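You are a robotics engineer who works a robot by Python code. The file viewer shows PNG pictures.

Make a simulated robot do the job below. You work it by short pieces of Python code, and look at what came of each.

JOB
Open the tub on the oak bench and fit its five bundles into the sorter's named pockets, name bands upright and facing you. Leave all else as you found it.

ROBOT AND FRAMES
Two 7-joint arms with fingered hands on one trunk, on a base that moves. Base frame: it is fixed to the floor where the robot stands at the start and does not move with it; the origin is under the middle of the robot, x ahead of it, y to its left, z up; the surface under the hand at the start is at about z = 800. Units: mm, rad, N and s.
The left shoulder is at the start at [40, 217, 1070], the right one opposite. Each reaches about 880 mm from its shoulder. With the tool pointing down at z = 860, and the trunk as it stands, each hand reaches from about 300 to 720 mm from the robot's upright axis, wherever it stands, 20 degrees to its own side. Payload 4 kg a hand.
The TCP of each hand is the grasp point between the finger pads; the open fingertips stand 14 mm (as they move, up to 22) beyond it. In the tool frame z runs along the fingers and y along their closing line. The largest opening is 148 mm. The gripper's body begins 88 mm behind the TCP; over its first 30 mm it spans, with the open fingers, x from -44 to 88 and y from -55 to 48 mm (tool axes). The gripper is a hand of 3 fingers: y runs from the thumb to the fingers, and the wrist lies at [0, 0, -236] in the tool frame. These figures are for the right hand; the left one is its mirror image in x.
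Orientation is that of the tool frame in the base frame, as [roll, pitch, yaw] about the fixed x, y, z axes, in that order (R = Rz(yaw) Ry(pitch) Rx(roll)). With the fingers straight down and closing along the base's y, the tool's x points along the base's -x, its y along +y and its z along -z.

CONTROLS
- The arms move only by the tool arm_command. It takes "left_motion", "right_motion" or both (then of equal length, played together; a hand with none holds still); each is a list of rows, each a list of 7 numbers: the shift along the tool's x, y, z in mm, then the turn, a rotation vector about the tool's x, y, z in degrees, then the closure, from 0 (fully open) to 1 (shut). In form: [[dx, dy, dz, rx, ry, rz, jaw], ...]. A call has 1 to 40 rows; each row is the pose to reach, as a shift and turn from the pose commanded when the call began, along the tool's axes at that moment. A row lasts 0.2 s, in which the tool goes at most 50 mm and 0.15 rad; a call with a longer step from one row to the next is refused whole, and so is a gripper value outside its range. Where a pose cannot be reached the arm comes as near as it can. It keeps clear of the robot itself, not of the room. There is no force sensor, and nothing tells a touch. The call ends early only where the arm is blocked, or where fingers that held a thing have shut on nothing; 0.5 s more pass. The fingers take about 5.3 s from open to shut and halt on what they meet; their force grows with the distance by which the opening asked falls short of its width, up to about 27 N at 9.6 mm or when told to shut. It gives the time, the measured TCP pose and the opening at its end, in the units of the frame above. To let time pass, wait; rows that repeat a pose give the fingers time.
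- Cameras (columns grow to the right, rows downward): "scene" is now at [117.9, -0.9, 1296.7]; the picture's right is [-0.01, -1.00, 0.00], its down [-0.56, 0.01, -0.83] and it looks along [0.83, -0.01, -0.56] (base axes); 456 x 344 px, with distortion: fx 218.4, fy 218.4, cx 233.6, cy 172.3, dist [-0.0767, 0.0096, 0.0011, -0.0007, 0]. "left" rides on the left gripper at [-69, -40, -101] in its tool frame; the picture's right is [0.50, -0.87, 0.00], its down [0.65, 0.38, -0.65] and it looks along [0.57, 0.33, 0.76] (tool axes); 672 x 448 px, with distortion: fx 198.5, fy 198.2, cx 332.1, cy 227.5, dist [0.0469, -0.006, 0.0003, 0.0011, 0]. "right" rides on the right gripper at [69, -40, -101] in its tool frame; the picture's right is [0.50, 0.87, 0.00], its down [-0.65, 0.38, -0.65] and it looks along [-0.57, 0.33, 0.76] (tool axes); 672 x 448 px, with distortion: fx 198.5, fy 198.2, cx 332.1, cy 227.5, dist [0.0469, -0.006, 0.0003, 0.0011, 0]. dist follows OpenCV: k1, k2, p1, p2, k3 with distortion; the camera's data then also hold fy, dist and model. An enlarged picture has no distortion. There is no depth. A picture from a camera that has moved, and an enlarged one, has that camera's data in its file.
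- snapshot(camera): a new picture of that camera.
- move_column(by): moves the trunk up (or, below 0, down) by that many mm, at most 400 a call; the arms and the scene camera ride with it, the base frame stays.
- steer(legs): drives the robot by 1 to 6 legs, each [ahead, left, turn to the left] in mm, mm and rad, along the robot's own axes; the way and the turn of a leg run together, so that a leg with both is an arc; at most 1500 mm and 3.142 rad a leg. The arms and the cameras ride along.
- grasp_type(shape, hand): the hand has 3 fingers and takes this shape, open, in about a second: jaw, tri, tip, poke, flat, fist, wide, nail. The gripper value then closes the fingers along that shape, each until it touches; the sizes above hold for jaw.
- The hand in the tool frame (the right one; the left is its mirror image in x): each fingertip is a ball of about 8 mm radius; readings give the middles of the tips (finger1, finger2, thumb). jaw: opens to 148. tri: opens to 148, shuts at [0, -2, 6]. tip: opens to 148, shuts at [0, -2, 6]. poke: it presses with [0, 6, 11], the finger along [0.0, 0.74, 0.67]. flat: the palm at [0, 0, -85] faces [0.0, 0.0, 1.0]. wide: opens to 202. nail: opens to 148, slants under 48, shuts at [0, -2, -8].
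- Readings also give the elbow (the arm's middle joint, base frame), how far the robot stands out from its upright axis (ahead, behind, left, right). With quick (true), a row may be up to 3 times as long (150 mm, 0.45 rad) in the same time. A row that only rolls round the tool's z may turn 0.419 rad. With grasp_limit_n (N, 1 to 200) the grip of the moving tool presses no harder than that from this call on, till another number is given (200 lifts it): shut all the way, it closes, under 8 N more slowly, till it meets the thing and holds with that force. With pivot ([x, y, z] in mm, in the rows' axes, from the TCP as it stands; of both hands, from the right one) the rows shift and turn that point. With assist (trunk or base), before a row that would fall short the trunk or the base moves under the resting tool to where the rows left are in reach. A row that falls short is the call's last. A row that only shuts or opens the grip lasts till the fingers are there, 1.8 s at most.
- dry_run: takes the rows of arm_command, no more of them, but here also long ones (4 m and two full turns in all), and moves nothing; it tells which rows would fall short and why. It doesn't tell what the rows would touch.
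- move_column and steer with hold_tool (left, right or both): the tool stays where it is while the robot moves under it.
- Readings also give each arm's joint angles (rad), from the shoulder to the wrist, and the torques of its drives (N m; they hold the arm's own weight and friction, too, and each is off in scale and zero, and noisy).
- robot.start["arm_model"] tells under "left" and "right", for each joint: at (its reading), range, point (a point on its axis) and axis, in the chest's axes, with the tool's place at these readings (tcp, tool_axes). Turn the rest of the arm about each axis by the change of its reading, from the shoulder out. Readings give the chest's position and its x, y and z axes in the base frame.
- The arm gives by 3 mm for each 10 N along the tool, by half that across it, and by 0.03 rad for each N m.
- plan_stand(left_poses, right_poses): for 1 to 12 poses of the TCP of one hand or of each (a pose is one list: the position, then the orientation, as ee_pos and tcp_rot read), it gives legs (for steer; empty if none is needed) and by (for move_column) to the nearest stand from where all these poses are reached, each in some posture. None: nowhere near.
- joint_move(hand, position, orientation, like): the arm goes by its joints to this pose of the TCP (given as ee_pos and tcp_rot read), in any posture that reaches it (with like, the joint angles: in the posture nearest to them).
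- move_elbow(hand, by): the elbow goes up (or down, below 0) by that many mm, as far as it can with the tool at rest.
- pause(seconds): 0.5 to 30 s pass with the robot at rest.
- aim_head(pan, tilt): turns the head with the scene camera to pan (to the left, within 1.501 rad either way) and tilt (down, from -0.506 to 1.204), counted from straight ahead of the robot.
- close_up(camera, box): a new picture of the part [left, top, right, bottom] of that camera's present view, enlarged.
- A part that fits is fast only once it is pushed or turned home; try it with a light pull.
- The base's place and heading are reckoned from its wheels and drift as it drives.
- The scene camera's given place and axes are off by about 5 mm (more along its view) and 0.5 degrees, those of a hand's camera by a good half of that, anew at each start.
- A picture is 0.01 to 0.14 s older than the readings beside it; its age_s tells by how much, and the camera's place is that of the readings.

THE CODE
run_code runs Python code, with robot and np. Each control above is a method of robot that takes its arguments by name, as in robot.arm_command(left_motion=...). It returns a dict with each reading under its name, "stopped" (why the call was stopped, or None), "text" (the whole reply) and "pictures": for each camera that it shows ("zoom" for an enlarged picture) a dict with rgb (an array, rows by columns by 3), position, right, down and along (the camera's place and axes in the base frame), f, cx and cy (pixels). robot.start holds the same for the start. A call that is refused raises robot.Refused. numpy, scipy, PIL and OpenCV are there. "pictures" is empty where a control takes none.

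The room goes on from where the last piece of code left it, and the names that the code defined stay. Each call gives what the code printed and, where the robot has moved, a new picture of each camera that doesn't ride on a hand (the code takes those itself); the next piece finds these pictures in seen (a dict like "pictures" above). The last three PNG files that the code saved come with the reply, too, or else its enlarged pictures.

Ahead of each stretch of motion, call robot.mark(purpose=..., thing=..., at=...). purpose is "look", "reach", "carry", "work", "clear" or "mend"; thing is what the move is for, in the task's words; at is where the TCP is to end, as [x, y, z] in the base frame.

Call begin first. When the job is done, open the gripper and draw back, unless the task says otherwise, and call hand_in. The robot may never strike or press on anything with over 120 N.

Request:
begin()

```text
The code runs in /workdir/runs/start0.
time_s: 0.0
left_ee_pos: [576.7, 243.2, 1039.5]
left_tcp_rot: [3.141, 0.0, 3.141]
left_finger_gap: 147.6
left_shape: jaw
left_fingertips: [[-71.0, 41.2, 6.0], [71.1, 40.5, 5.4], [0.1, -81.7, 5.5]]
left_joint angles: [2.119, 0.515, -1.936, 1.164, -1.819, 2.082, -1.688]
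left_joint torques: [19.58, -4.67, 4.56, -1.78, 0.24, 0.0, 0.0]
left_elbow: [328.4, 373.0, 1230.6]
right_ee_pos: [433.0, -127.2, 976.9]
right_tcp_rot: [3.139, -0.001, 3.141]
right_finger_gap: 147.9
right_shape: jaw
right_fingertips: [[70.6, 40.8, 4.8], [-70.2, 41.0, 5.7], [-0.8, -82.2, 5.9]]
right_joint angles: [1.943, 0.578, -1.588, 1.918, -1.883, 2.005, 2.255]
right_joint torques: [17.33, -1.57, 6.76, -2.76, 0.11, 0.08, 0.0]
right_elbow: [343.7, -391.9, 1186.4]
trunk travel left (down, up): [-239.0, 267.0]
robot x, y, heading: [-1.6, 1.0, -0.002]
stands out: [672.0, 276.0, 450.0, 452.0]
chest position: [5.6, -0.0, 1068.4]
chest axes: [[1.0, 0.0, -0.0048], [0.0, 1.0, -0.0002], [0.0048, 0.0002, 1.0]]
head pan, tilt: [-0.012, 0.59]
at 0 s; pictures: scene
```

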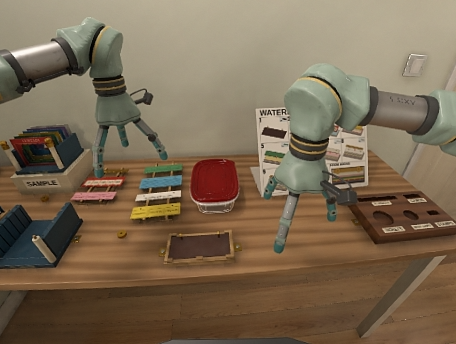

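```python
from PIL import Image
import json
print(robot.start.keys())
print(robot.start['arm_model'])
def save(p,name,scale=1):
    im=Image.fromarray(p['rgb'].astype(np.uint8))
    if scale!=1: im=im.resize((int(im.width*scale),int(im.height*scale)),Image.LANCZOS)
    im.save(name)
def zoom(cam,box,name):
    r=robot.close_up(camera=cam,box=box); p=r['pictures']['zoom']; save(p,name); return p
z0=zoom('scene',[0,0,456,344],'a.png')
z1=zoom('scene',[0,110,150,280],'b.png')
z2=zoom('scene',[240,95,390,215],'c.png')
print({k:(v if k!='rgb' else v.shape) for k,v in z0.items()})
```

```text
dict_keys(['stopped', 'text', 'time_s', 'left_ee_pos', 'left_tcp_rot', 'left_finger_gap', 'left_shape', 'left_fingertips', 'left_joint angles', 'left_joint torques', 'left_elbow', 'right_ee_pos', 'right_tcp_rot', 'right_finger_gap', 'right_shape', 'right_fingertips', 'right_joint angles', 'right_joint torques', 'right_elbow', 'trunk travel left (down, up)', 'robot x, y, heading', 'stands out', 'chest position', 'chest axes', 'head pan, tilt', 'pictures', 'arm_model'])
{'left': {'at': [2.11796, 0.5147, -1.93487, 1.16448, -1.81881, 2.08131, -1.68721], 'range': [[-1.15192, 2.96706], [-0.40143, 2.56563], [-2.56563, 2.56563], [0.03491, 2.51327], [-2.86234, 2.86234], [-2.86234, 2.86234], [-3.00197, 3.00197]], 'point': [[34.8, 146.2, 1.0], [34.8, 216.4, 1.0], [116.0, 270.3, 51.1], [322.9, 371.7, 165.9], [409.8, 345.8, 190.2], [565.5, 241.4, 213.6], [565.9, 241.5, 158.6]], 'axis': [[0.0, -1.0, -0.0002], [-0.5244, -0.0002, 0.8515], [-0.7411, -0.4923, -0.4566], [0.3408, 0.3101, -0.8875], [-0.8242, 0.5526, -0.1234], [-0.1051, 0.8599, 0.4995], [-0.009, -0.0003, 1.0]], 'slides': [False, False, False, False, False, False, False], 'tcp': [567.6, 241.5, -22.1], 'tool_axes': [[-1.0, -0.0001, -0.009], [-0.0001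, 1.0, 0.0003], [0.009, 0.0003, -1.0]]}, 'right': {'at': [1.9422, 0.57805, -1.5879, 1.91847, -1.88286, 2.00626, 2.25462], 'range': [[-1.15192, 2.96706], [-0.40143, 2.56563], [-2.56563, 2.56563], [0.03491, 2.51327], [-2.86234, 2.86234], [-2.86234, 2.86234], [-3.00197, 3.00197]], 'point': [[34.8, -146.6, 1.0], [34.8, -216.8, 1.0], [120.2, -276.6, 34.7], [334.8, -391.2, 118.8], [381.5, -311.5, 135.6], [422.7, -127.7, 148.6], [423.1, -127.6, 93.6]], 'axis': [[0.0, -1.0, -0.0002], [0.3674, 0.0002, -0.9301], [0.7789, -0.5465, 0.3076], [-0.3587, 0.0141, 0.9334], [0.2182, 0.9735, 0.0692], [-0.5435, 0.6714, -0.5038], [0.0082, 0.0013, -1.0]], 'slides': [False, False, False, False, False, False, False], 'tcp': [424.6, -127.3, -87.0], 'tool_axes': [[-1.0, -0.0008, -0.0082], [-0.0008, 1.0, 0.0013], [0.0082, 0.0013, -1.0]]}}
{'position': array([ 1.1790e+02, -9.0000e-01,  1.2967e+03]), 'right': array([-1.220e-02, -9.999e-01,  3.000e-04]), 'down': array([-0.5601,  0.0067, -0.8284]), 'along': array([ 0.8283, -0.0103, -0.5601]), 'f': 191.0, 'cx': 233.4, 'cy': 174.7, 'age_s': 0.045, 'rgb': (347, 456, 3)}
at 0 s; pictures: a.png, b.png, c.png
```

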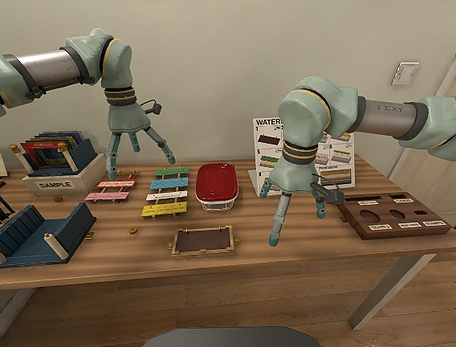

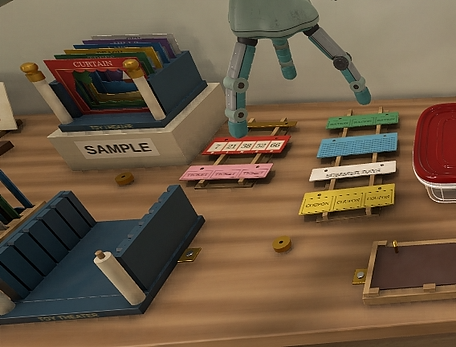

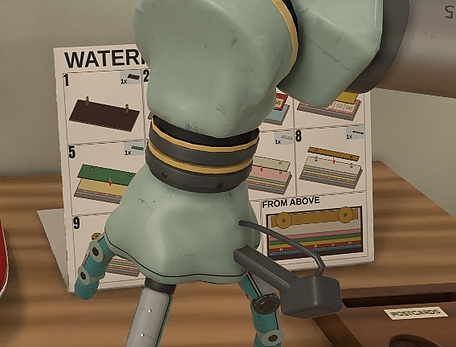

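```python
z1=zoom('scene',[170,145,262,220],'a.png')
z2=zoom('scene',[345,175,456,255],'b.png')
p=robot.snapshot(camera='right')['pictures']['right']; save(p,'c.png',1.5)
print({k:(v if k!='rgb' else v.shape) for k,v in p.items()})
```

```text
{'position': array([ 366.4, -167. , 1078.5]), 'right': array([-0.501 ,  0.8654,  0.0025]), 'down': array([0.6559, 0.3777, 0.6535]), 'along': array([ 0.5647,  0.3291, -0.7568]), 'f': 198.5, 'cx': 332.1, 'cy': 227.5, 'fy': 198.2, 'dist': array([ 0.0469, -0.006 ,  0.0003,  0.0011,  0.    ]), 'model': 'radial', 'age_s': 0.047, 'rgb': (448, 672, 3)}
at 0 s; pictures: a.png, b.png, c.png
```

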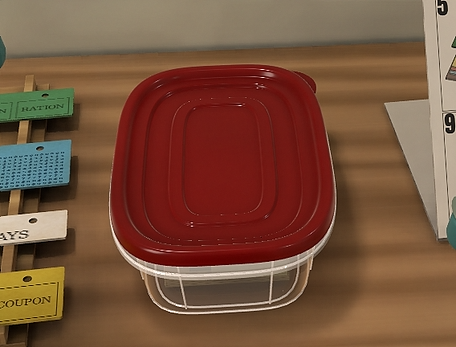

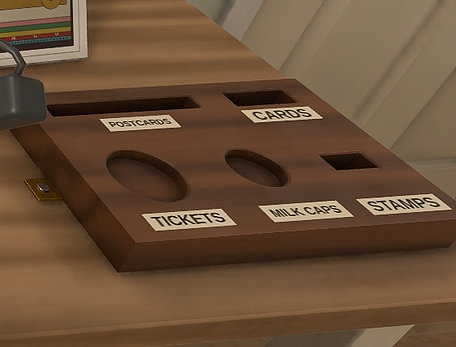

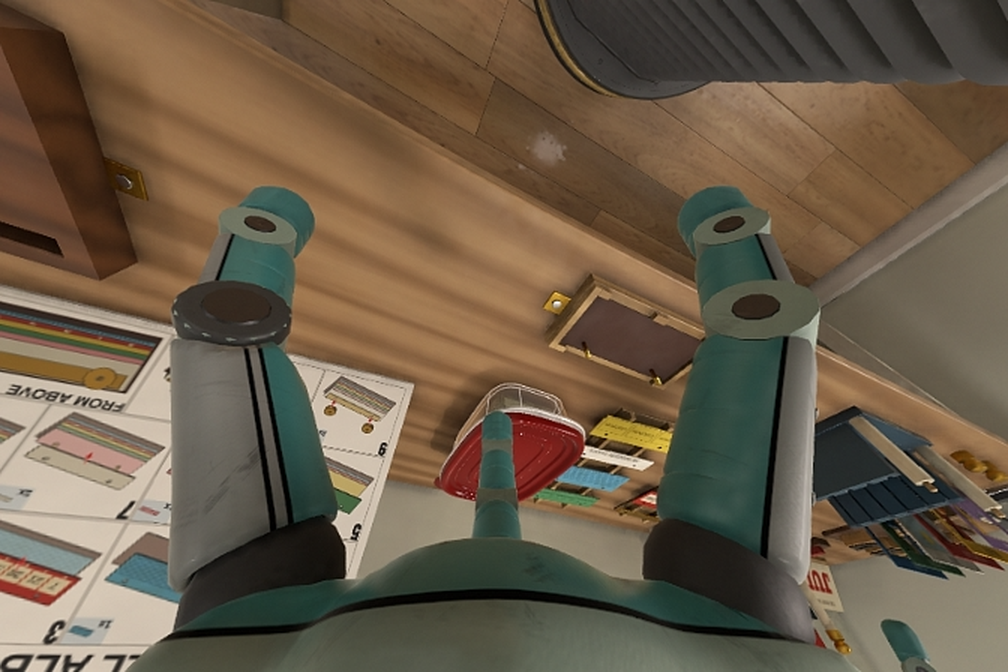

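```python
p=robot.snapshot(camera='left')['pictures']['left']; save(p,'a.png',1.5)
pl0=p
z2=zoom('right',[280,245,400,345],'b.png')
z1=zoom('scene',[185,180,245,220],'c.png')
print(z2['rgb'].shape,z1['rgb'].shape)
```

```text
(448, 672, 3) (347, 456, 3)
at 0 s; pictures: a.png, b.png, c.png
```

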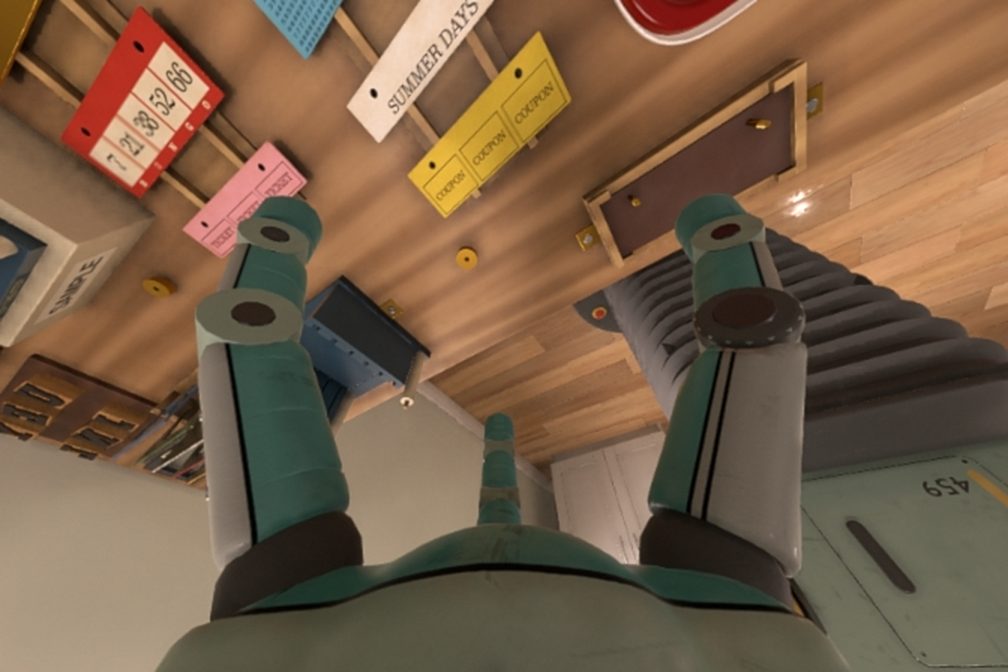

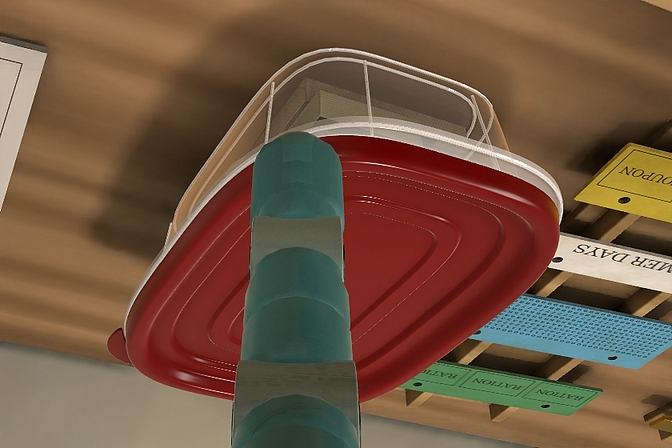

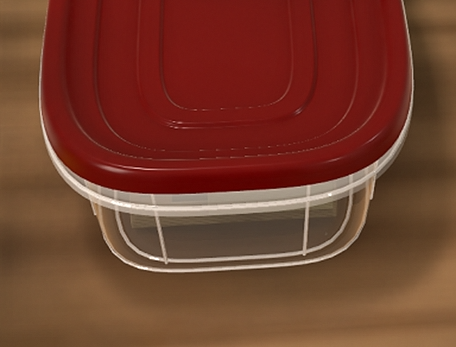

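```python
import cv2
from scipy.spatial.transform import Rotation as Rot
np.set_printoptions(precision=1,suppress=True)
def ray(p,u,v):
    f=p['f'];fy=p.get('fy',f)
    if 'dist' in p and p['dist'] is not None:
        K=np.array([[f,0,p['cx']],[0,fy,p['cy']],[0,0,1.]])
        x,y=cv2.undistortPointsIter(np.array([[[u,v]]],float),K,np.array(p['dist'],float),None,None,(3,100,1e-9))[0,0]
    else: x,y=(u-p['cx'])/f,(v-p['cy'])/fy
    d=np.array(p['along'])+x*np.array(p['right'])+y*np.array(p['down'])
    return np.array(p['position'],float),d/np.linalg.norm(d)
def onz(p,u,v,z):
    o,d=ray(p,u,v); return o+d*(z-o[2])/d[2]
def proj(p,X):
    X=np.atleast_2d(np.array(X,float))-np.array(p['position'])
    c=np.stack([X@np.array(p['right']),X@np.array(p['down']),X@np.array(p['along'])],1)
    f=p['f'];fy=p.get('fy',f)
    K=np.array([[f,0,p['cx']],[0,fy,p['cy']],[0,0,1.]])
    D=np.array(p['dist'],float) if p.get('dist') is not None else np.zeros(5)
    return cv2.projectPoints(c,np.zeros(3),np.zeros(3),K,D)[0][:,0]
def tri(*obs):
    A=np.zeros((3,3));b=np.zeros(3);rs=[]
    for p,u,v in obs:
        o,d=ray(p,u,v);M=np.eye(3)-np.outer(d,d);A+=M;b+=M@o;rs.append((o,M))
    X=np.linalg.solve(A,b)
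    return X,[round(float(np.linalg.norm(M@(X-o))),1) for o,M in rs]
S_tub0=zoom('scene',[170,145,262,220],'s_tub0.png')
R_tub0=z2
L_tub0=zoom('left',[380,0,560,120],'l_tub0.png')
S_all0=robot.snapshot(camera='scene')['pictures']['scene']
R_all0=robot.snapshot(camera='right')['pictures']['right']
print('tab',tri((S_tub0,312,81),(R_tub0,110,348)))
S_fr=zoom('scene',[150,215,250,290],'s_fr.png')
save(S_fr,'s_fr.png',2)
R_fr=zoom('right',[350,170,485,260],'r_fr.png')
L_fr=zoom('left',[370,30,580,190],'l_fr.png')
```

```text
tab (array([827.8, -12.7, 864.9]), [2.7, 2.7])
at 0 s; pictures: s_fr.png, r_fr.png, l_fr.png
```

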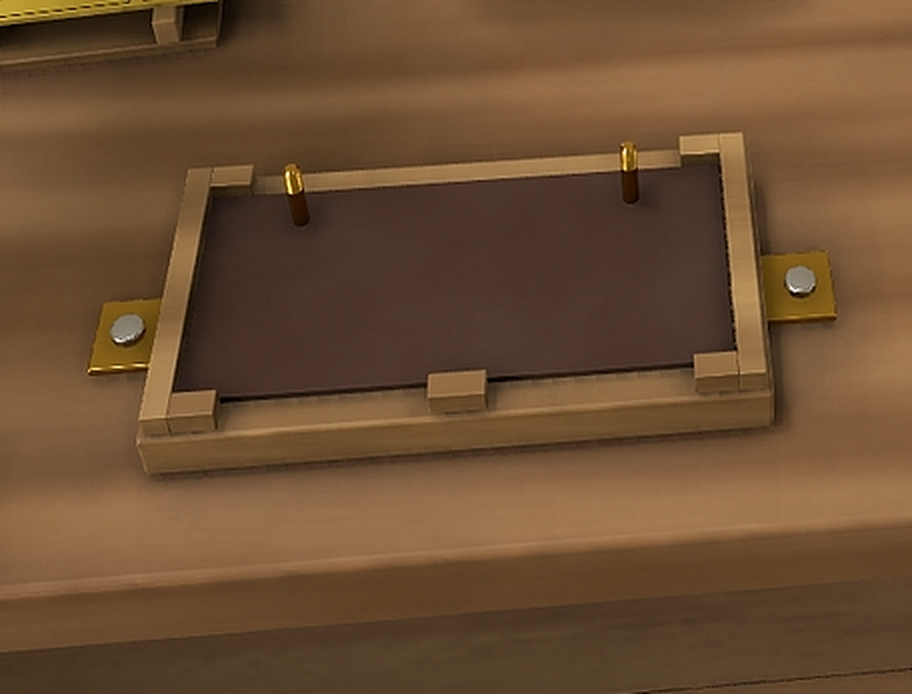

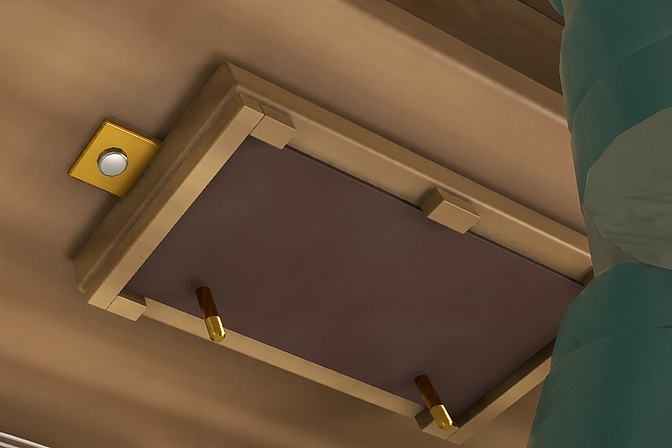

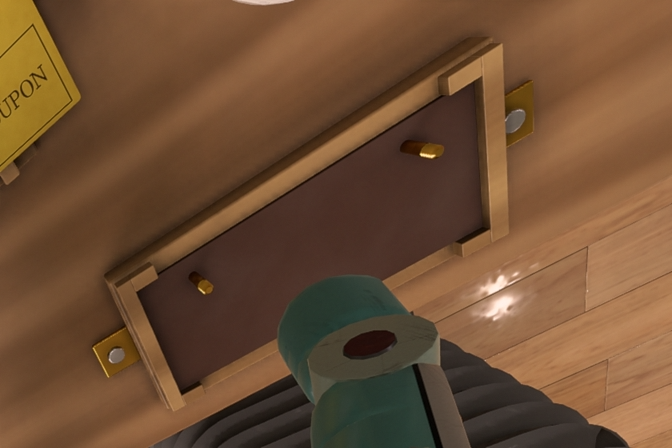

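```python
print('screw R',tri((S_fr,400,140),(R_fr,113,162),(L_fr,514,121)),tri((R_fr,113,162),(L_fr,514,121)))
print('screw L',tri((S_fr,63.5,164),(L_fr,116,355)))
print('peg R',tri((S_fr,314,73),(R_fr,218,337),(L_fr,439,151)),tri((R_fr,218,337),(L_fr,439,151)))
print('peg L',tri((S_fr,146,84),(R_fr,447,425),(L_fr,208,288)),tri((R_fr,447,425),(L_fr,208,288)))
print('edge',onz(S_fr,0,296,800),onz(S_fr,455,260,800))
for uv in [(122,110),(110,215),(160,262),(285,255),(335,205),(322,110),(260,66),(180,68)]:
    print(uv,onz(S_tub0,*uv,870))
for uv in [(385,103),(438,240)]: print('stand',onz(S_tub0,*uv,800))
robot.mark(purpose='look',thing='the sorter and the oak bench',at=[433,-127,977])
r=robot.aim_head(pan=-0.75,tilt=0.6)
print(r['text'])
S_right=robot.snapshot(camera='scene')['pictures']['scene']; save(S_right,'a.png',2)
```

```text
screw R (array([491.1, -18.4, 803.9]), [1.4, 1.8, 1.0]) (array([491.3, -19.1, 804.6]), [1.2, 1.2])
screw L (array([475.4, 181.7, 804.6]), [0.8, 0.8])
peg R (array([511.8,  33.5, 841.3]), [1.5, 1.7, 0.8]) (array([512.2,  32.9, 842.1]), [1.0, 1.0])
peg L (array([504.3, 133.4, 841.7]), [1.4, 1.2, 0.6]) (array([504.9, 132.8, 842.7]), [0.4, 0.4])
edge [397.9 196.7 800. ] [415.1 -45.1 800. ]
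(122, 110) [773.2 137.  870. ]
(110, 215) [644.  126.7 870. ]
(160, 262) [596.5  87.9 870. ]
(285, 255) [602.2   8.8 870. ]
(335, 205) [652.9 -24.9 870. ]
(322, 110) [771.3 -18.7 870. ]
(260, 66) [839.1  31.5 870. ]
(180, 68) [836.6  97.9 870. ]
stand [889.6 -79.6 800. ]
stand [ 697.4 -105.4  800. ]
time_s: 1.5
left_ee_pos: [576.3, 243.5, 1039.3]
left_tcp_rot: [3.141, -0.002, 3.141]
left_finger_gap: 147.6
left_shape: jaw
left_fingertips: [[-71.0, 41.2, 6.0], [71.1, 40.5, 5.4], [0.1, -81.7, 5.5]]
left_joint angles: [2.119, 0.517, -1.936, 1.166, -1.819, 2.082, -1.686]
left_joint torques: [19.67, -4.66, 4.6, -1.98, 0.19, 0.0, -0.04]
left_elbow: [328.4, 373.0, 1230.6]
right_ee_pos: [433.2, -127.0, 976.6]
right_tcp_rot: [3.141, -0.001, -3.141]
right_finger_gap: 147.9
right_shape: jaw
right_fingertips: [[70.6, 40.8, 4.8], [-70.2, 41.0, 5.7], [-0.8, -82.2, 5.9]]
right_joint angles: [1.943, 0.578, -1.588, 1.916, -1.883, 2.007, 2.253]
right_joint torques: [17.5, -1.97, 6.33, -2.28, 0.09, 0.02, -0.01]
right_elbow: [343.7, -391.9, 1186.4]
trunk travel left (down, up): [-239.0, 267.0]
robot x, y, heading: [-1.6, 1.0, -0.002]
stands out: [672.0, 276.0, 450.0, 452.0]
chest position: [5.6, -0.0, 1068.4]
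chest axes: [[1.0, 0.0, -0.0048], [0.0, 1.0, -0.0002], [0.0048, 0.0002, 1.0]]
head pan, tilt: [-0.75, 0.6]
at 1 s; pictures: scene, a.png
```

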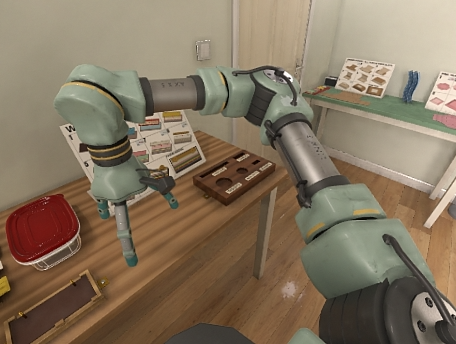

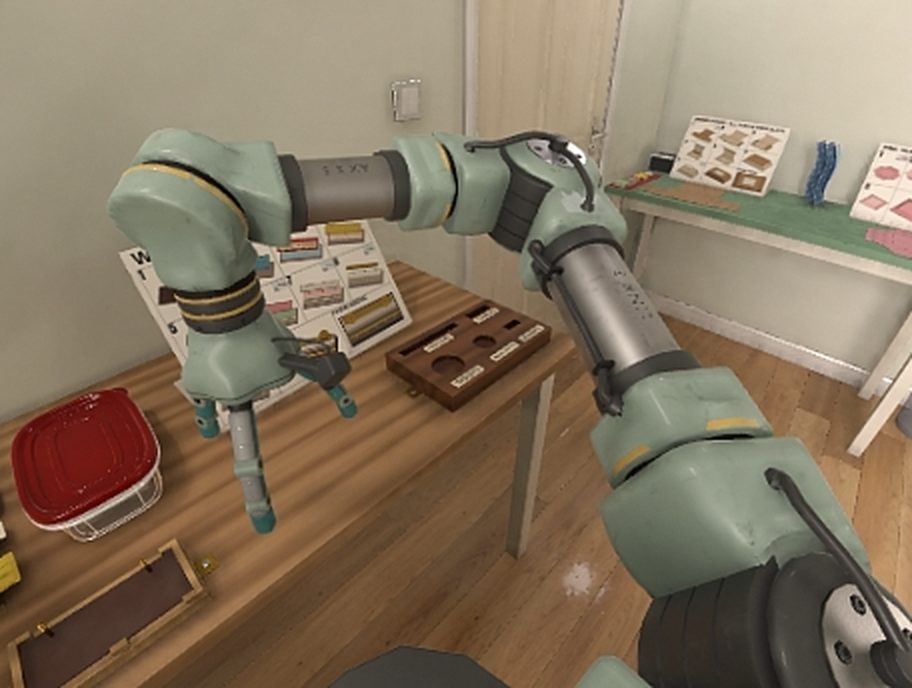

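```python
S_so1=zoom('scene',[188,142,280,211],'a.png'); save(S_so1,'a.png',2)
S_tub1=zoom('scene',[0,188,110,275],'b.png'); save(S_tub1,'b.png',2)
S_tab1=zoom('scene',[40,188,80,218],'c.png'); save(S_tab1,'c.png',2)
```

```text
at 1 s; pictures: a.png, b.png, c.png
```

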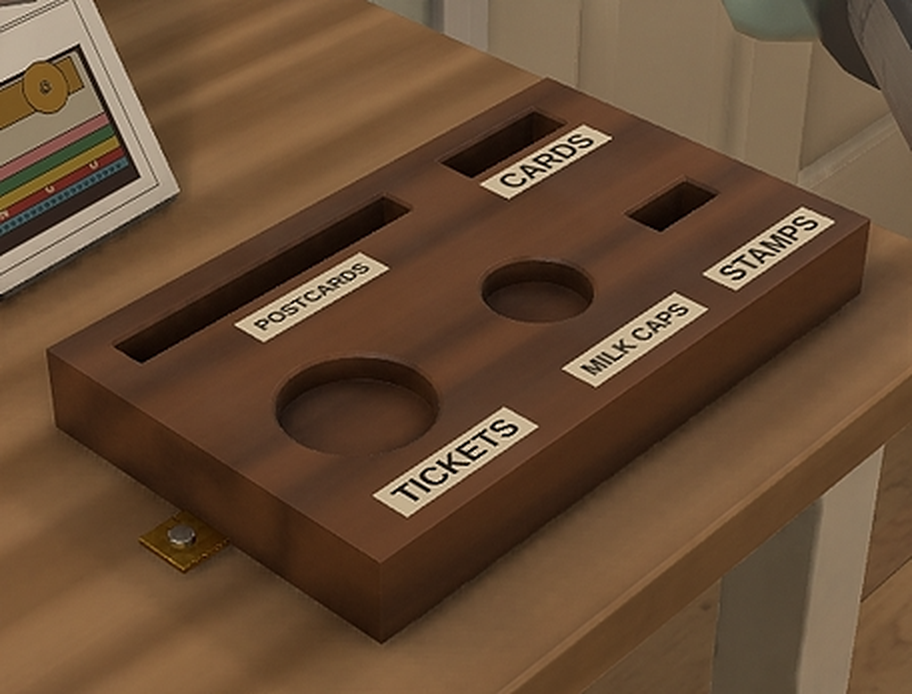

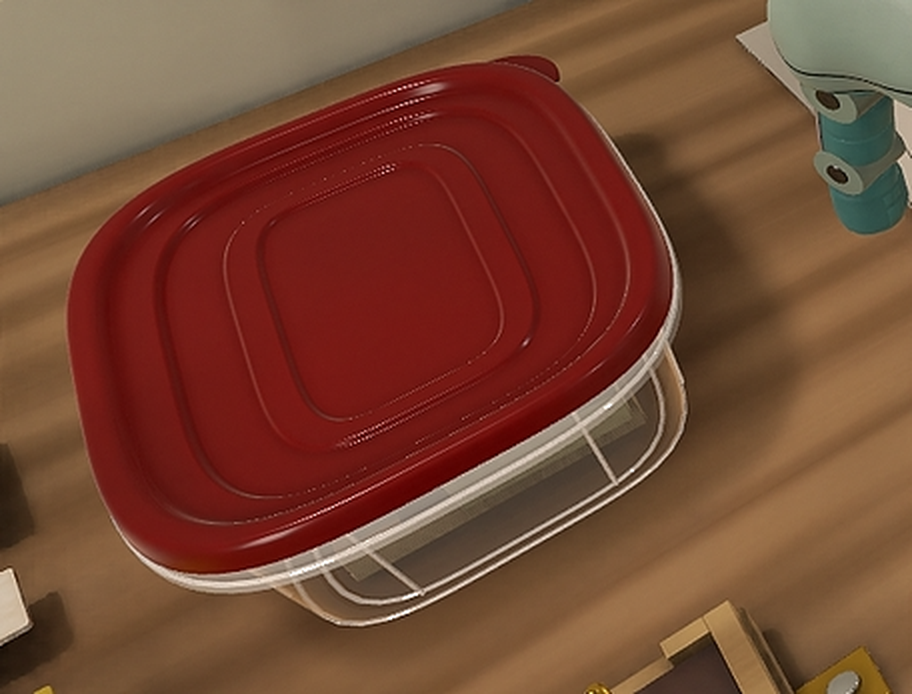

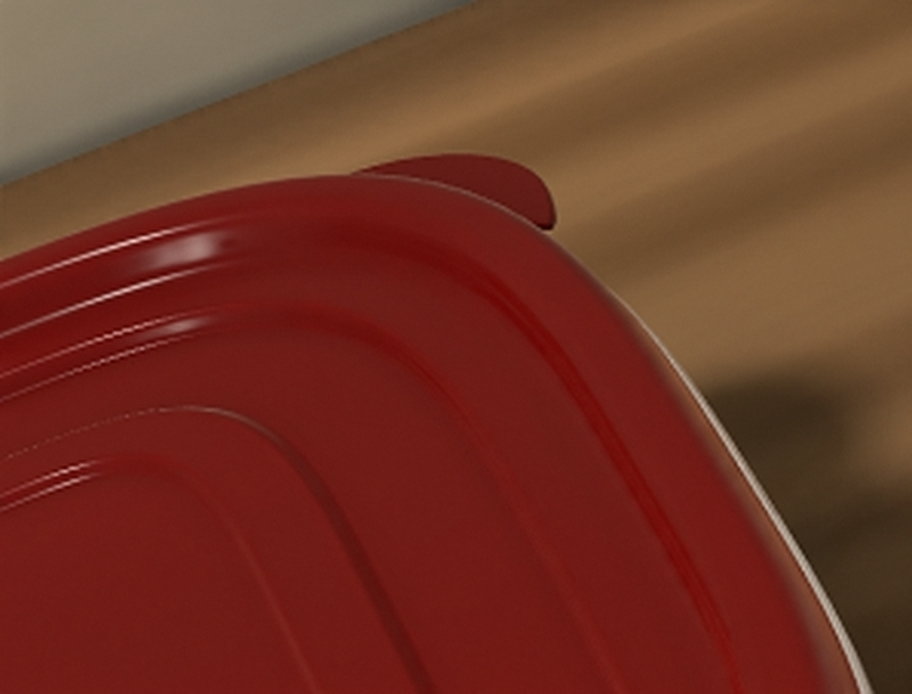

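```python
from PIL import ImageDraw
def ortho(p,z,xr,yr,s,name,grid=50):
    # up = +x, left = +y
    H=int((xr[1]-xr[0])*s);W=int((yr[1]-yr[0])*s)
    vv,uu=np.mgrid[0:H,0:W]
    X=np.stack([xr[1]-vv/s,yr[1]-uu/s,np.full(vv.shape,z,float)],-1).reshape(-1,3)
    c=X-np.array(p['position']); x=c@np.array(p['right']);y=c@np.array(p['down']);w=c@np.array(p['along'])
    x=x/w;y=y/w
    if p.get('dist') is not None:
        k1,k2,p1,p2,k3=p['dist'];r2=x*x+y*y;rad=1+k1*r2+k2*r2*r2
        x,y=x*rad+2*p1*x*y+p2*(r2+2*x*x),y*rad+p1*(r2+2*y*y)+2*p2*x*y
        x[r2>5]=1e3
    u=(p['f']*x+p['cx']);v=(p.get('fy',p['f'])*y+p['cy']);u[w<=0]=-100
    im=cv2.remap(p['rgb'].astype(np.uint8),u.reshape(H,W).astype(np.float32),v.reshape(H,W).astype(np.float32),cv2.INTER_CUBIC)
    im=Image.fromarray(im);d=ImageDraw.Draw(im,'RGBA')
    if grid:
      for gx in range(int(np.ceil(xr[0]/grid))*grid,int(xr[1]),grid):
        d.line([(0,(xr[1]-gx)*s),(W,(xr[1]-gx)*s)],fill=(0,255,255,70));d.text((2,(xr[1]-gx)*s),str(gx),fill=(255,255,0,255))
      for gy in range(int(np.ceil(yr[0]/grid))*grid,int(yr[1]),grid):
        d.line([((yr[1]-gy)*s,0),((yr[1]-gy)*s,H)],fill=(0,255,255,70));d.text(((yr[1]-gy)*s+2,2),str(gy),fill=(255,255,0,255))
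    if name: im.save(name)
    return im
# sorter height
b=onz(S_so1,382/2,642/2,800);print('bottom',b)
for z in (830,834,838,842):print(z,onz(S_so1,381/2,562/2,z))
b=onz(S_so1,56/2,426/2,800);print('bottom',b)
for z in (830,834,838,842):print(z,onz(S_so1,47/2,349/2,z))
ortho(S_so1,838,(440,700),(-680,-330),3,'a.png',20)
ortho(S_tub0,870,(560,880),(-80,190),3,'b.png',20)
ortho(S_all0,800,(350,1100),(-750,600),0.8,'c.png',100)
```

```text
bottom [ 489.2 -402.4  800. ]
830 [ 493.4 -406.2  830. ]
834 [ 489.9 -403.3  834. ]
838 [ 486.5 -400.3  838. ]
842 [ 483.1 -397.4  842. ]
bottom [ 658.9 -389.7  800. ]
830 [ 665.5 -393.9  830. ]
834 [ 660.6 -391.   834. ]
838 [ 655.7 -388.2  838. ]
842 [ 650.8 -385.3  842. ]
at 1 s; pictures: a.png, b.png, c.png
```

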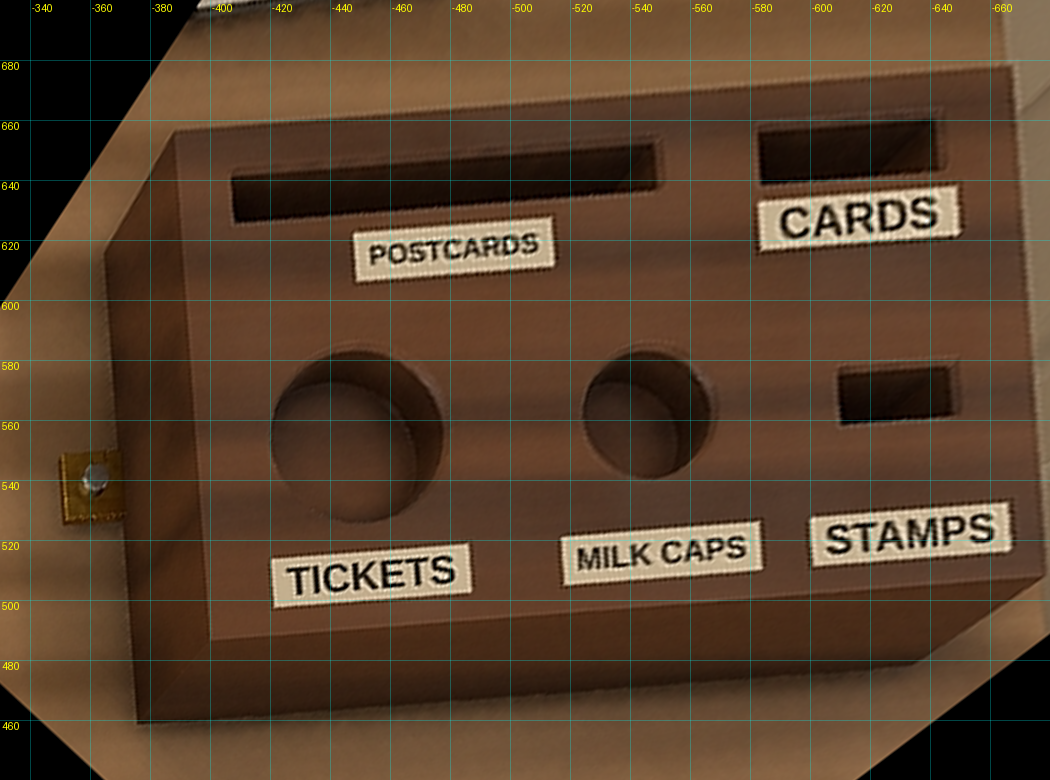

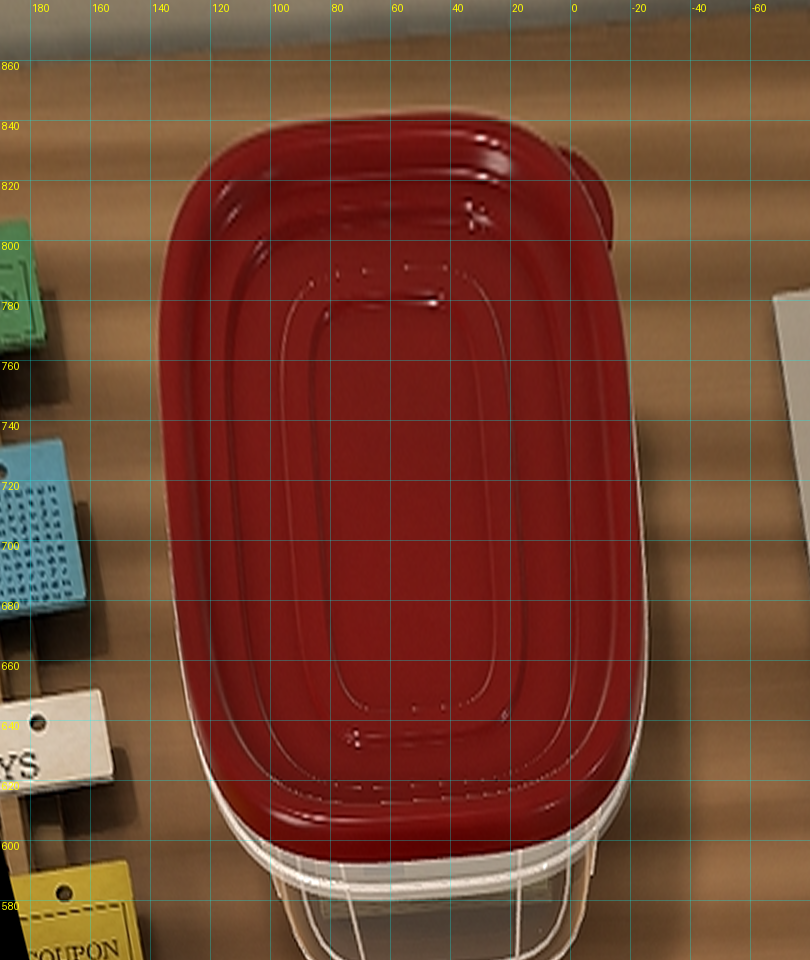

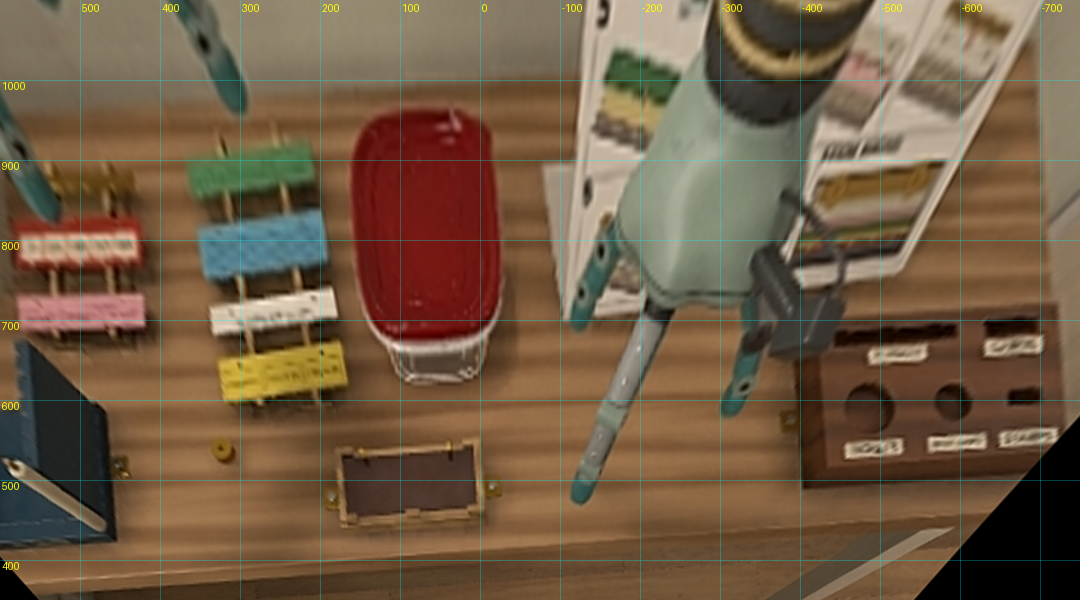

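```python
L_t=zoom('left',[400,0,520,60],'a.png')
R_t1=zoom('right',[340,250,400,300],'b.png')
R_t2=zoom('right',[283,285,330,340],'c.png')
```

```text
at 1 s; pictures: a.png, b.png, c.png
```

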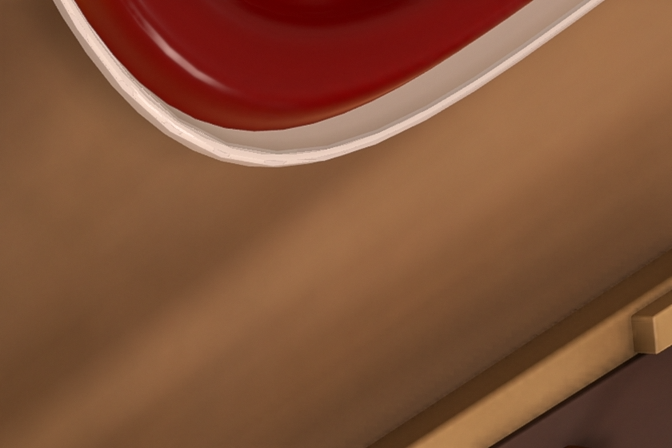

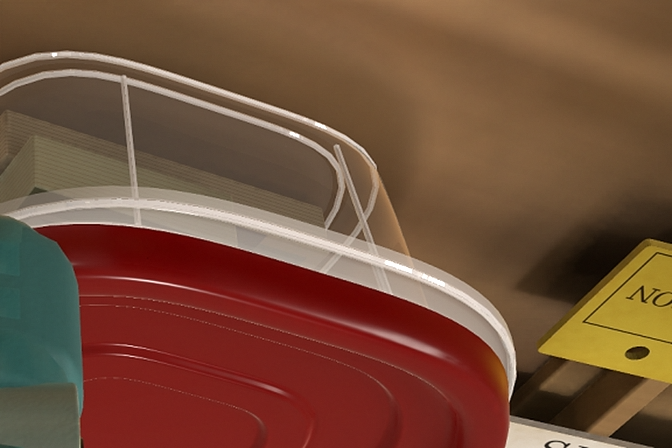

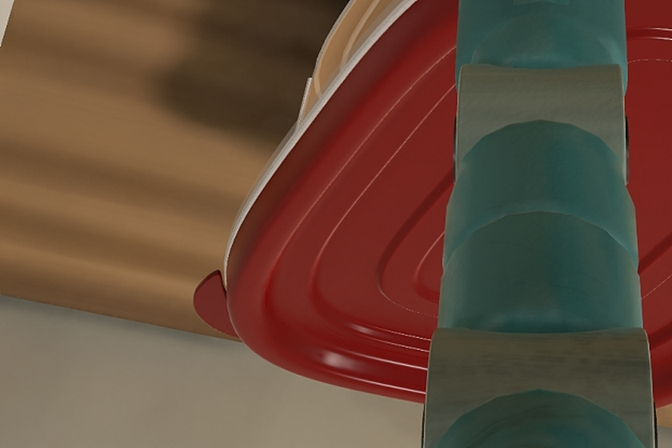

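```python
print('tab corner',tri((S_tab1,552/2,227/2),(R_t2,219,270)))
print('rib foot R',tri((S_tub1,618/2,484/2),(R_t1,123,77)))
print('rib foot L',tri((S_tub1,424/2,594/2),(R_t1,336,146)))
print('bundle corner R',tri((S_tub1,647/2,423/2),(R_t1,8,110)))
def redmask(p):
    a=p['rgb'].astype(float);return (a[...,0]>1.9*a[...,1]+5)&(a[...,0]>1.9*a[...,2])&(a[...,1]<45)&(a[...,1]<a[...,2]*1.35+5)
ims=[]
for z in (860,868,876,884):
    row=[np.array(ortho(p,z,(570,880),(-60,170),1.3,None,20)) for p in (S_tub1,R_tub0,L_tub0)]
    ims.append(np.concatenate(row,1))
Image.fromarray(np.concatenate([np.concatenate(ims[:2],0),np.concatenate(ims[2:],0)],1)).save('a.png')
```

```text
tab corner (array([821.8, -10.5, 856.8]), [2.1, 2.1])
rib foot R (array([634.6,  24. , 798.7]), [1.0, 1.0])
rib foot L (array([628.4,  82.2, 800.5]), [1.1, 1.1])
bundle corner R (array([666.7,  11.2, 791. ]), [1.1, 1.1])
at 1 s; pictures: a.png
```

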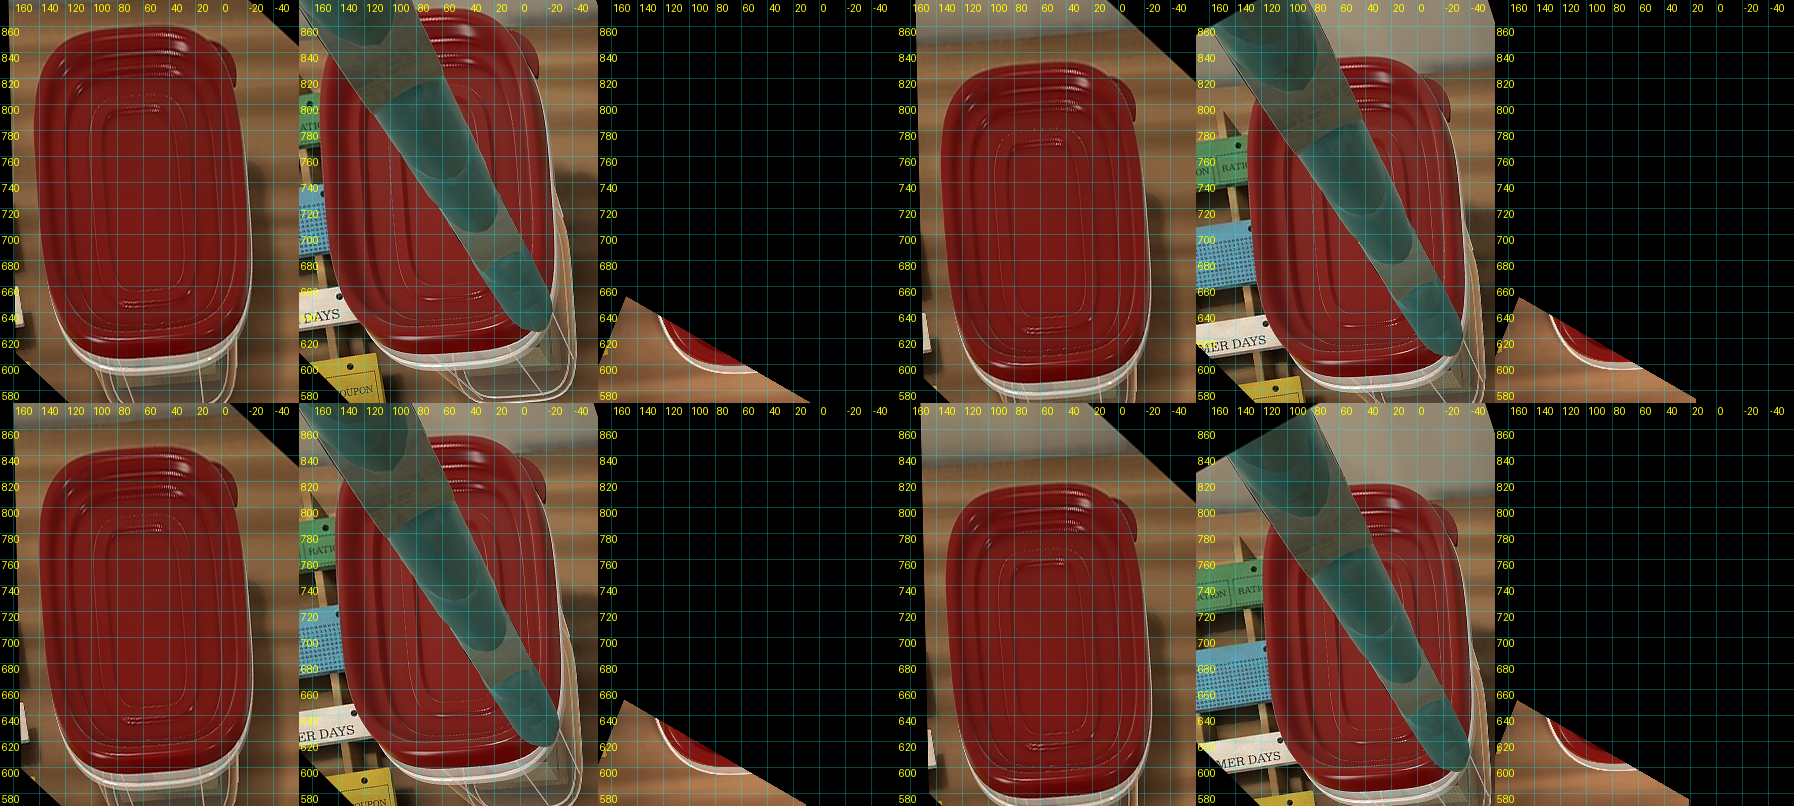

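```python
AM=robot.start['arm_model']
from scipy.optimize import least_squares
ST=dict(r)
def upd(r):
    global ST
    if 'left_ee_pos' in r: ST=dict(r)
    return r
def pose(h,s=None):
    s=s or ST
    return np.array(s[h+'_ee_pos'],float),Rot.from_euler('xyz',s[h+'_tcp_rot']).as_matrix()
def fk_chest(h,q):
    m=AM[h];R=np.eye(3);t=np.zeros(3);pts=[]
    for i in range(7):
        a=np.array(m['axis'][i]);a=a/np.linalg.norm(a);p=np.array(m['point'][i])
        pts.append(R@p+t)
        Ri=cv2.Rodrigues(a*(q[i]-m['at'][i]))[0]
        t=t+R@(p-Ri@p);R=R@Ri
    return R@np.array(m['tcp'])+t,R@np.array(m['tool_axes']).T,np.array(pts)
def chest(s=None):
    s=s or ST
    return np.array(s['chest position'],float),np.array(s['chest axes'],float).T
def fk(h,q,ch=None):
    c,C=ch or chest();p,R,pts=fk_chest(h,q);return c+C@p,C@R,c+pts@C.T
for h in('left','right'):
    print(fk(h,ST[h+'_joint angles']),pose(h))
print([onz(S_all0,230,339,z) for z in (200,300,400,500,600,700)])
p=R_all0
print([onz(p,555/1.5,60/1.5,z) for z in (200,300,400)])
print([onz(p,950/1.5,80/1.5,z) for z in (600,700,800,900)])
print(robot.snapshot(camera='scene').keys())
a=zoom('right',[340,0,672,120],'a.png')
a=zoom('left',[370,130,672,448],'b.png')
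```

```text
(array([ 572.7,  242.6, 1043.6]), array([[-1., -0.,  0.],
       [-0.,  1.,  0.],
       [-0.,  0., -1.]]), array([[  40.4,  146.2, 1069.2],
       [  40.4,  216.4, 1069.2],
       [ 121.7,  270.5, 1118.9],
       [ 328.8,  372.5, 1232.8],
       [ 415.9,  346.7, 1256.6],
       [ 571.8,  242.5, 1279.3],
       [ 571.9,  242.6, 1224.3]])) (array([ 576.3,  243.5, 1039.3]), array([[-1.,  0., -0.],
       [ 0.,  1.,  0.],
       [ 0.,  0., -1.]]))
(array([ 430.4, -127.4,  979.9]), array([[-1.,  0.,  0.],
       [ 0.,  1.,  0.],
       [-0.,  0., -1.]]), array([[  40.4, -146.6, 1069.3],
       [  40.4, -216.8, 1069.3],
       [ 125.9, -276.6, 1102.6],
       [ 340.9, -391.2, 1185.9],
       [ 387.8, -311.6, 1202.6],
       [ 429.5, -127.9, 1215.5],
       [ 429.7, -127.8, 1160.5]])) (array([ 433.2, -127. ,  976.6]), array([[-1., -0., -0.],
       [-0.,  1.,  0.],
       [ 0.,  0., -1.]]))
[array([461.4,   9.7, 200. ]), array([430. ,   8.7, 300. ]), array([398.7,   7.8, 400. ]), array([367.4,   6.8, 500. ]), array([336.1,   5.8, 600. ]), array([304.8,   4.9, 700. ])]
[array([284.4, -74.3, 200. ]), array([293.8, -84.8, 300. ]), array([303.1, -95.4, 400. ])]
[array([117.6, 292.2, 600. ]), array([169.6, 196.3, 700. ]), array([221.6, 100.3, 800. ]), array([273.6,   4.3, 900. ])]
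dict_keys(['stopped', 'text', 'taken', 'pictures'])
at 1 s; pictures: a.png, b.png
```

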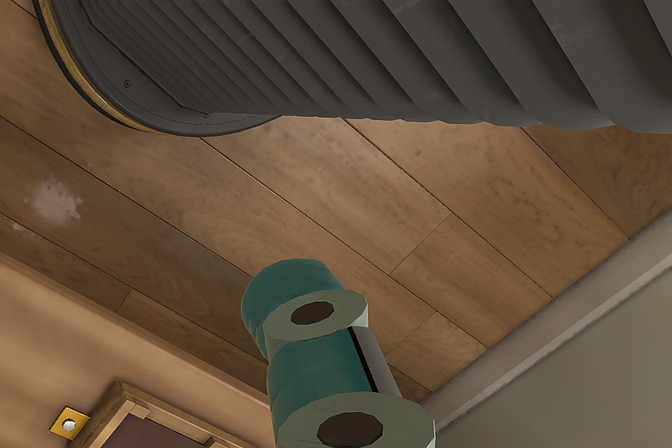

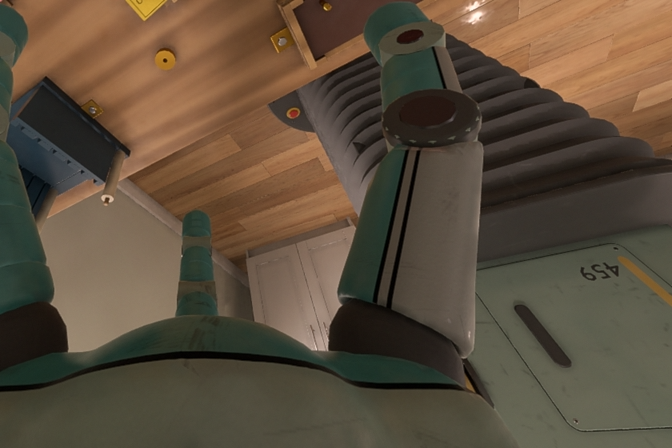

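```python
for uv in [(850,272),(900,300),(960,335),(1000,350)]:
    o,d=ray(pl0,uv[0]/1.5,uv[1]/1.5)
    # solve a,b: (a,-b) on this ray's plan view, (a-366)=-0.542(b+167)
    t=np.linalg.solve([[d[0]-0.542*d[1]]],[366-o[0]+0.542*o[1]-0.542*167])[0]
    print(o+t*d)
def ik(h,P,R,q0,ch=None,w=0.02):
    lo,hi=np.array(AM[h]['range']).T
    q0=np.clip(q0,lo+1e-3,hi-1e-3)
    def f(q):
        p,Rq,_=fk(h,q,ch);return np.r_[(p-P)/100,Rot.from_matrix(R.T@Rq).as_rotvec()*2,w*(q-q0)]
    s=least_squares(f,q0,bounds=(lo,hi),max_nfev=60)
    p,Rq,pts=fk(h,s.x,ch)
    return s.x,np.linalg.norm(p-P),np.degrees(Rot.from_matrix(R.T@Rq).magnitude()),np.minimum(s.x-lo,hi-s.x).min(),pts
def Rz(a): return Rot.from_euler('z',a,degrees=True).as_matrix()
def Ry(a): return Rot.from_euler('y',a,degrees=True).as_matrix()
def Rx(a): return Rot.from_euler('x',a,degrees=True).as_matrix()
D0=np.diag([-1.,1,-1])
def down(yaw): return Rz(yaw)@D0   # yaw 0: thumb at -y ; yaw -90: thumb toward robot ; +90 thumb away
np.set_printoptions(precision=2,suppress=True)
ch=(np.array([185,-100,1068.]),Rz(4))
for h in ('left','right'):
  for yaw in (-150,-120,-86,-30,34,94,154):
    q=np.array(ST[h+'_joint angles'])
    for k in np.linspace(0,1,5): q,e,a,m,pts=ik(h,np.array([705,55,850]),down(yaw*k),q,ch)
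    print(h,yaw,q,round(e,1),round(a,1),round(m,2))
```

```text
[ 210.1 -120.6  741.9]
[ 212.  -117.1  814.1]
[ 214.8 -111.9  881.4]
[ 209.9 -121.   905.1]
left -150 [ 2.19  0.23 -2.52  1.88 -1.57  0.79 -3.  ] 21.9 14.8 0.0
left -120 [ 1.98  0.36 -2.19  1.62 -1.57  1.3  -3.  ] 5.0 3.1 0.0
left -86 [ 1.8   0.43 -1.89  1.55 -1.84  1.62 -2.56] 0.0 0.0 0.44
left -30 [ 1.75  0.44 -1.82  1.55 -1.91  1.69 -1.6 ] 0.0 0.0 0.74
left 34 [ 1.69  0.45 -1.72  1.55 -2.01  1.79 -0.52] 0.0 0.0 0.85
left 94 [ 1.61  0.46 -1.59  1.55 -2.15  1.91  0.48] 0.0 0.0 0.72
left 154 [ 1.51  0.45 -1.43  1.55 -2.33  2.08  1.43] 0.0 0.0 0.53
right -150 [ 1.62 -0.4  -1.35  0.03 -2.86  2.86  3.  ] 91.5 37.3 0.0
right -120 [ 1.58 -0.4  -1.1   0.18 -2.86  2.53  3.  ] 51.6 26.6 0.0
right -86 [ 1.5  -0.4  -1.09  0.45 -2.86  2.34  3.  ] 14.4 9.1 0.0
right -30 [ 1.64 -0.18 -1.65  0.97 -2.05  1.86  2.72] 0.0 0.0 0.22
right 34 [ 1.68 -0.18 -1.73  0.97 -1.93  1.79  1.63] 0.0 0.0 0.22
right 94 [ 1.71 -0.19 -1.79  0.97 -1.85  1.74  0.59] 0.0 0.0 0.21
right 154 [ 1.73 -0.19 -1.83  0.97 -1.79  1.71 -0.44] 0.0 0.0 0.21
at 1 s; pictures: none, as the robot has not moved
```

```python
Lb=zoom('left',[370,130,672,448],'x.png')
ims=[]
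for z in (850,900,950):
    ims.append(np.concatenate([np.array(ortho(p,z,(50,350),(-250,250),1.2,None,50)) for p in (z0,S_right,pl0)],1))
Image.fromarray(np.concatenate(ims,0)).save('a.png')
import os; os.remove('x.png')
print(robot.plan_stand(left_poses=[[800,55,820,3.141,0,3.141]],right_poses=[[560,-630,880,3.141,0,3.141]]))
```

```text
{'stopped': None, 'text': 'legs: [[225.0, -225.0, 0.0], [0.0, 0.0, -0.262]]\nby: -100.0', 'legs': [[225.0, -225.0, 0.0], [0.0, 0.0, -0.262]], 'by': -100.0, 'pictures': {}}
at 1 s; pictures: scene, a.png
```

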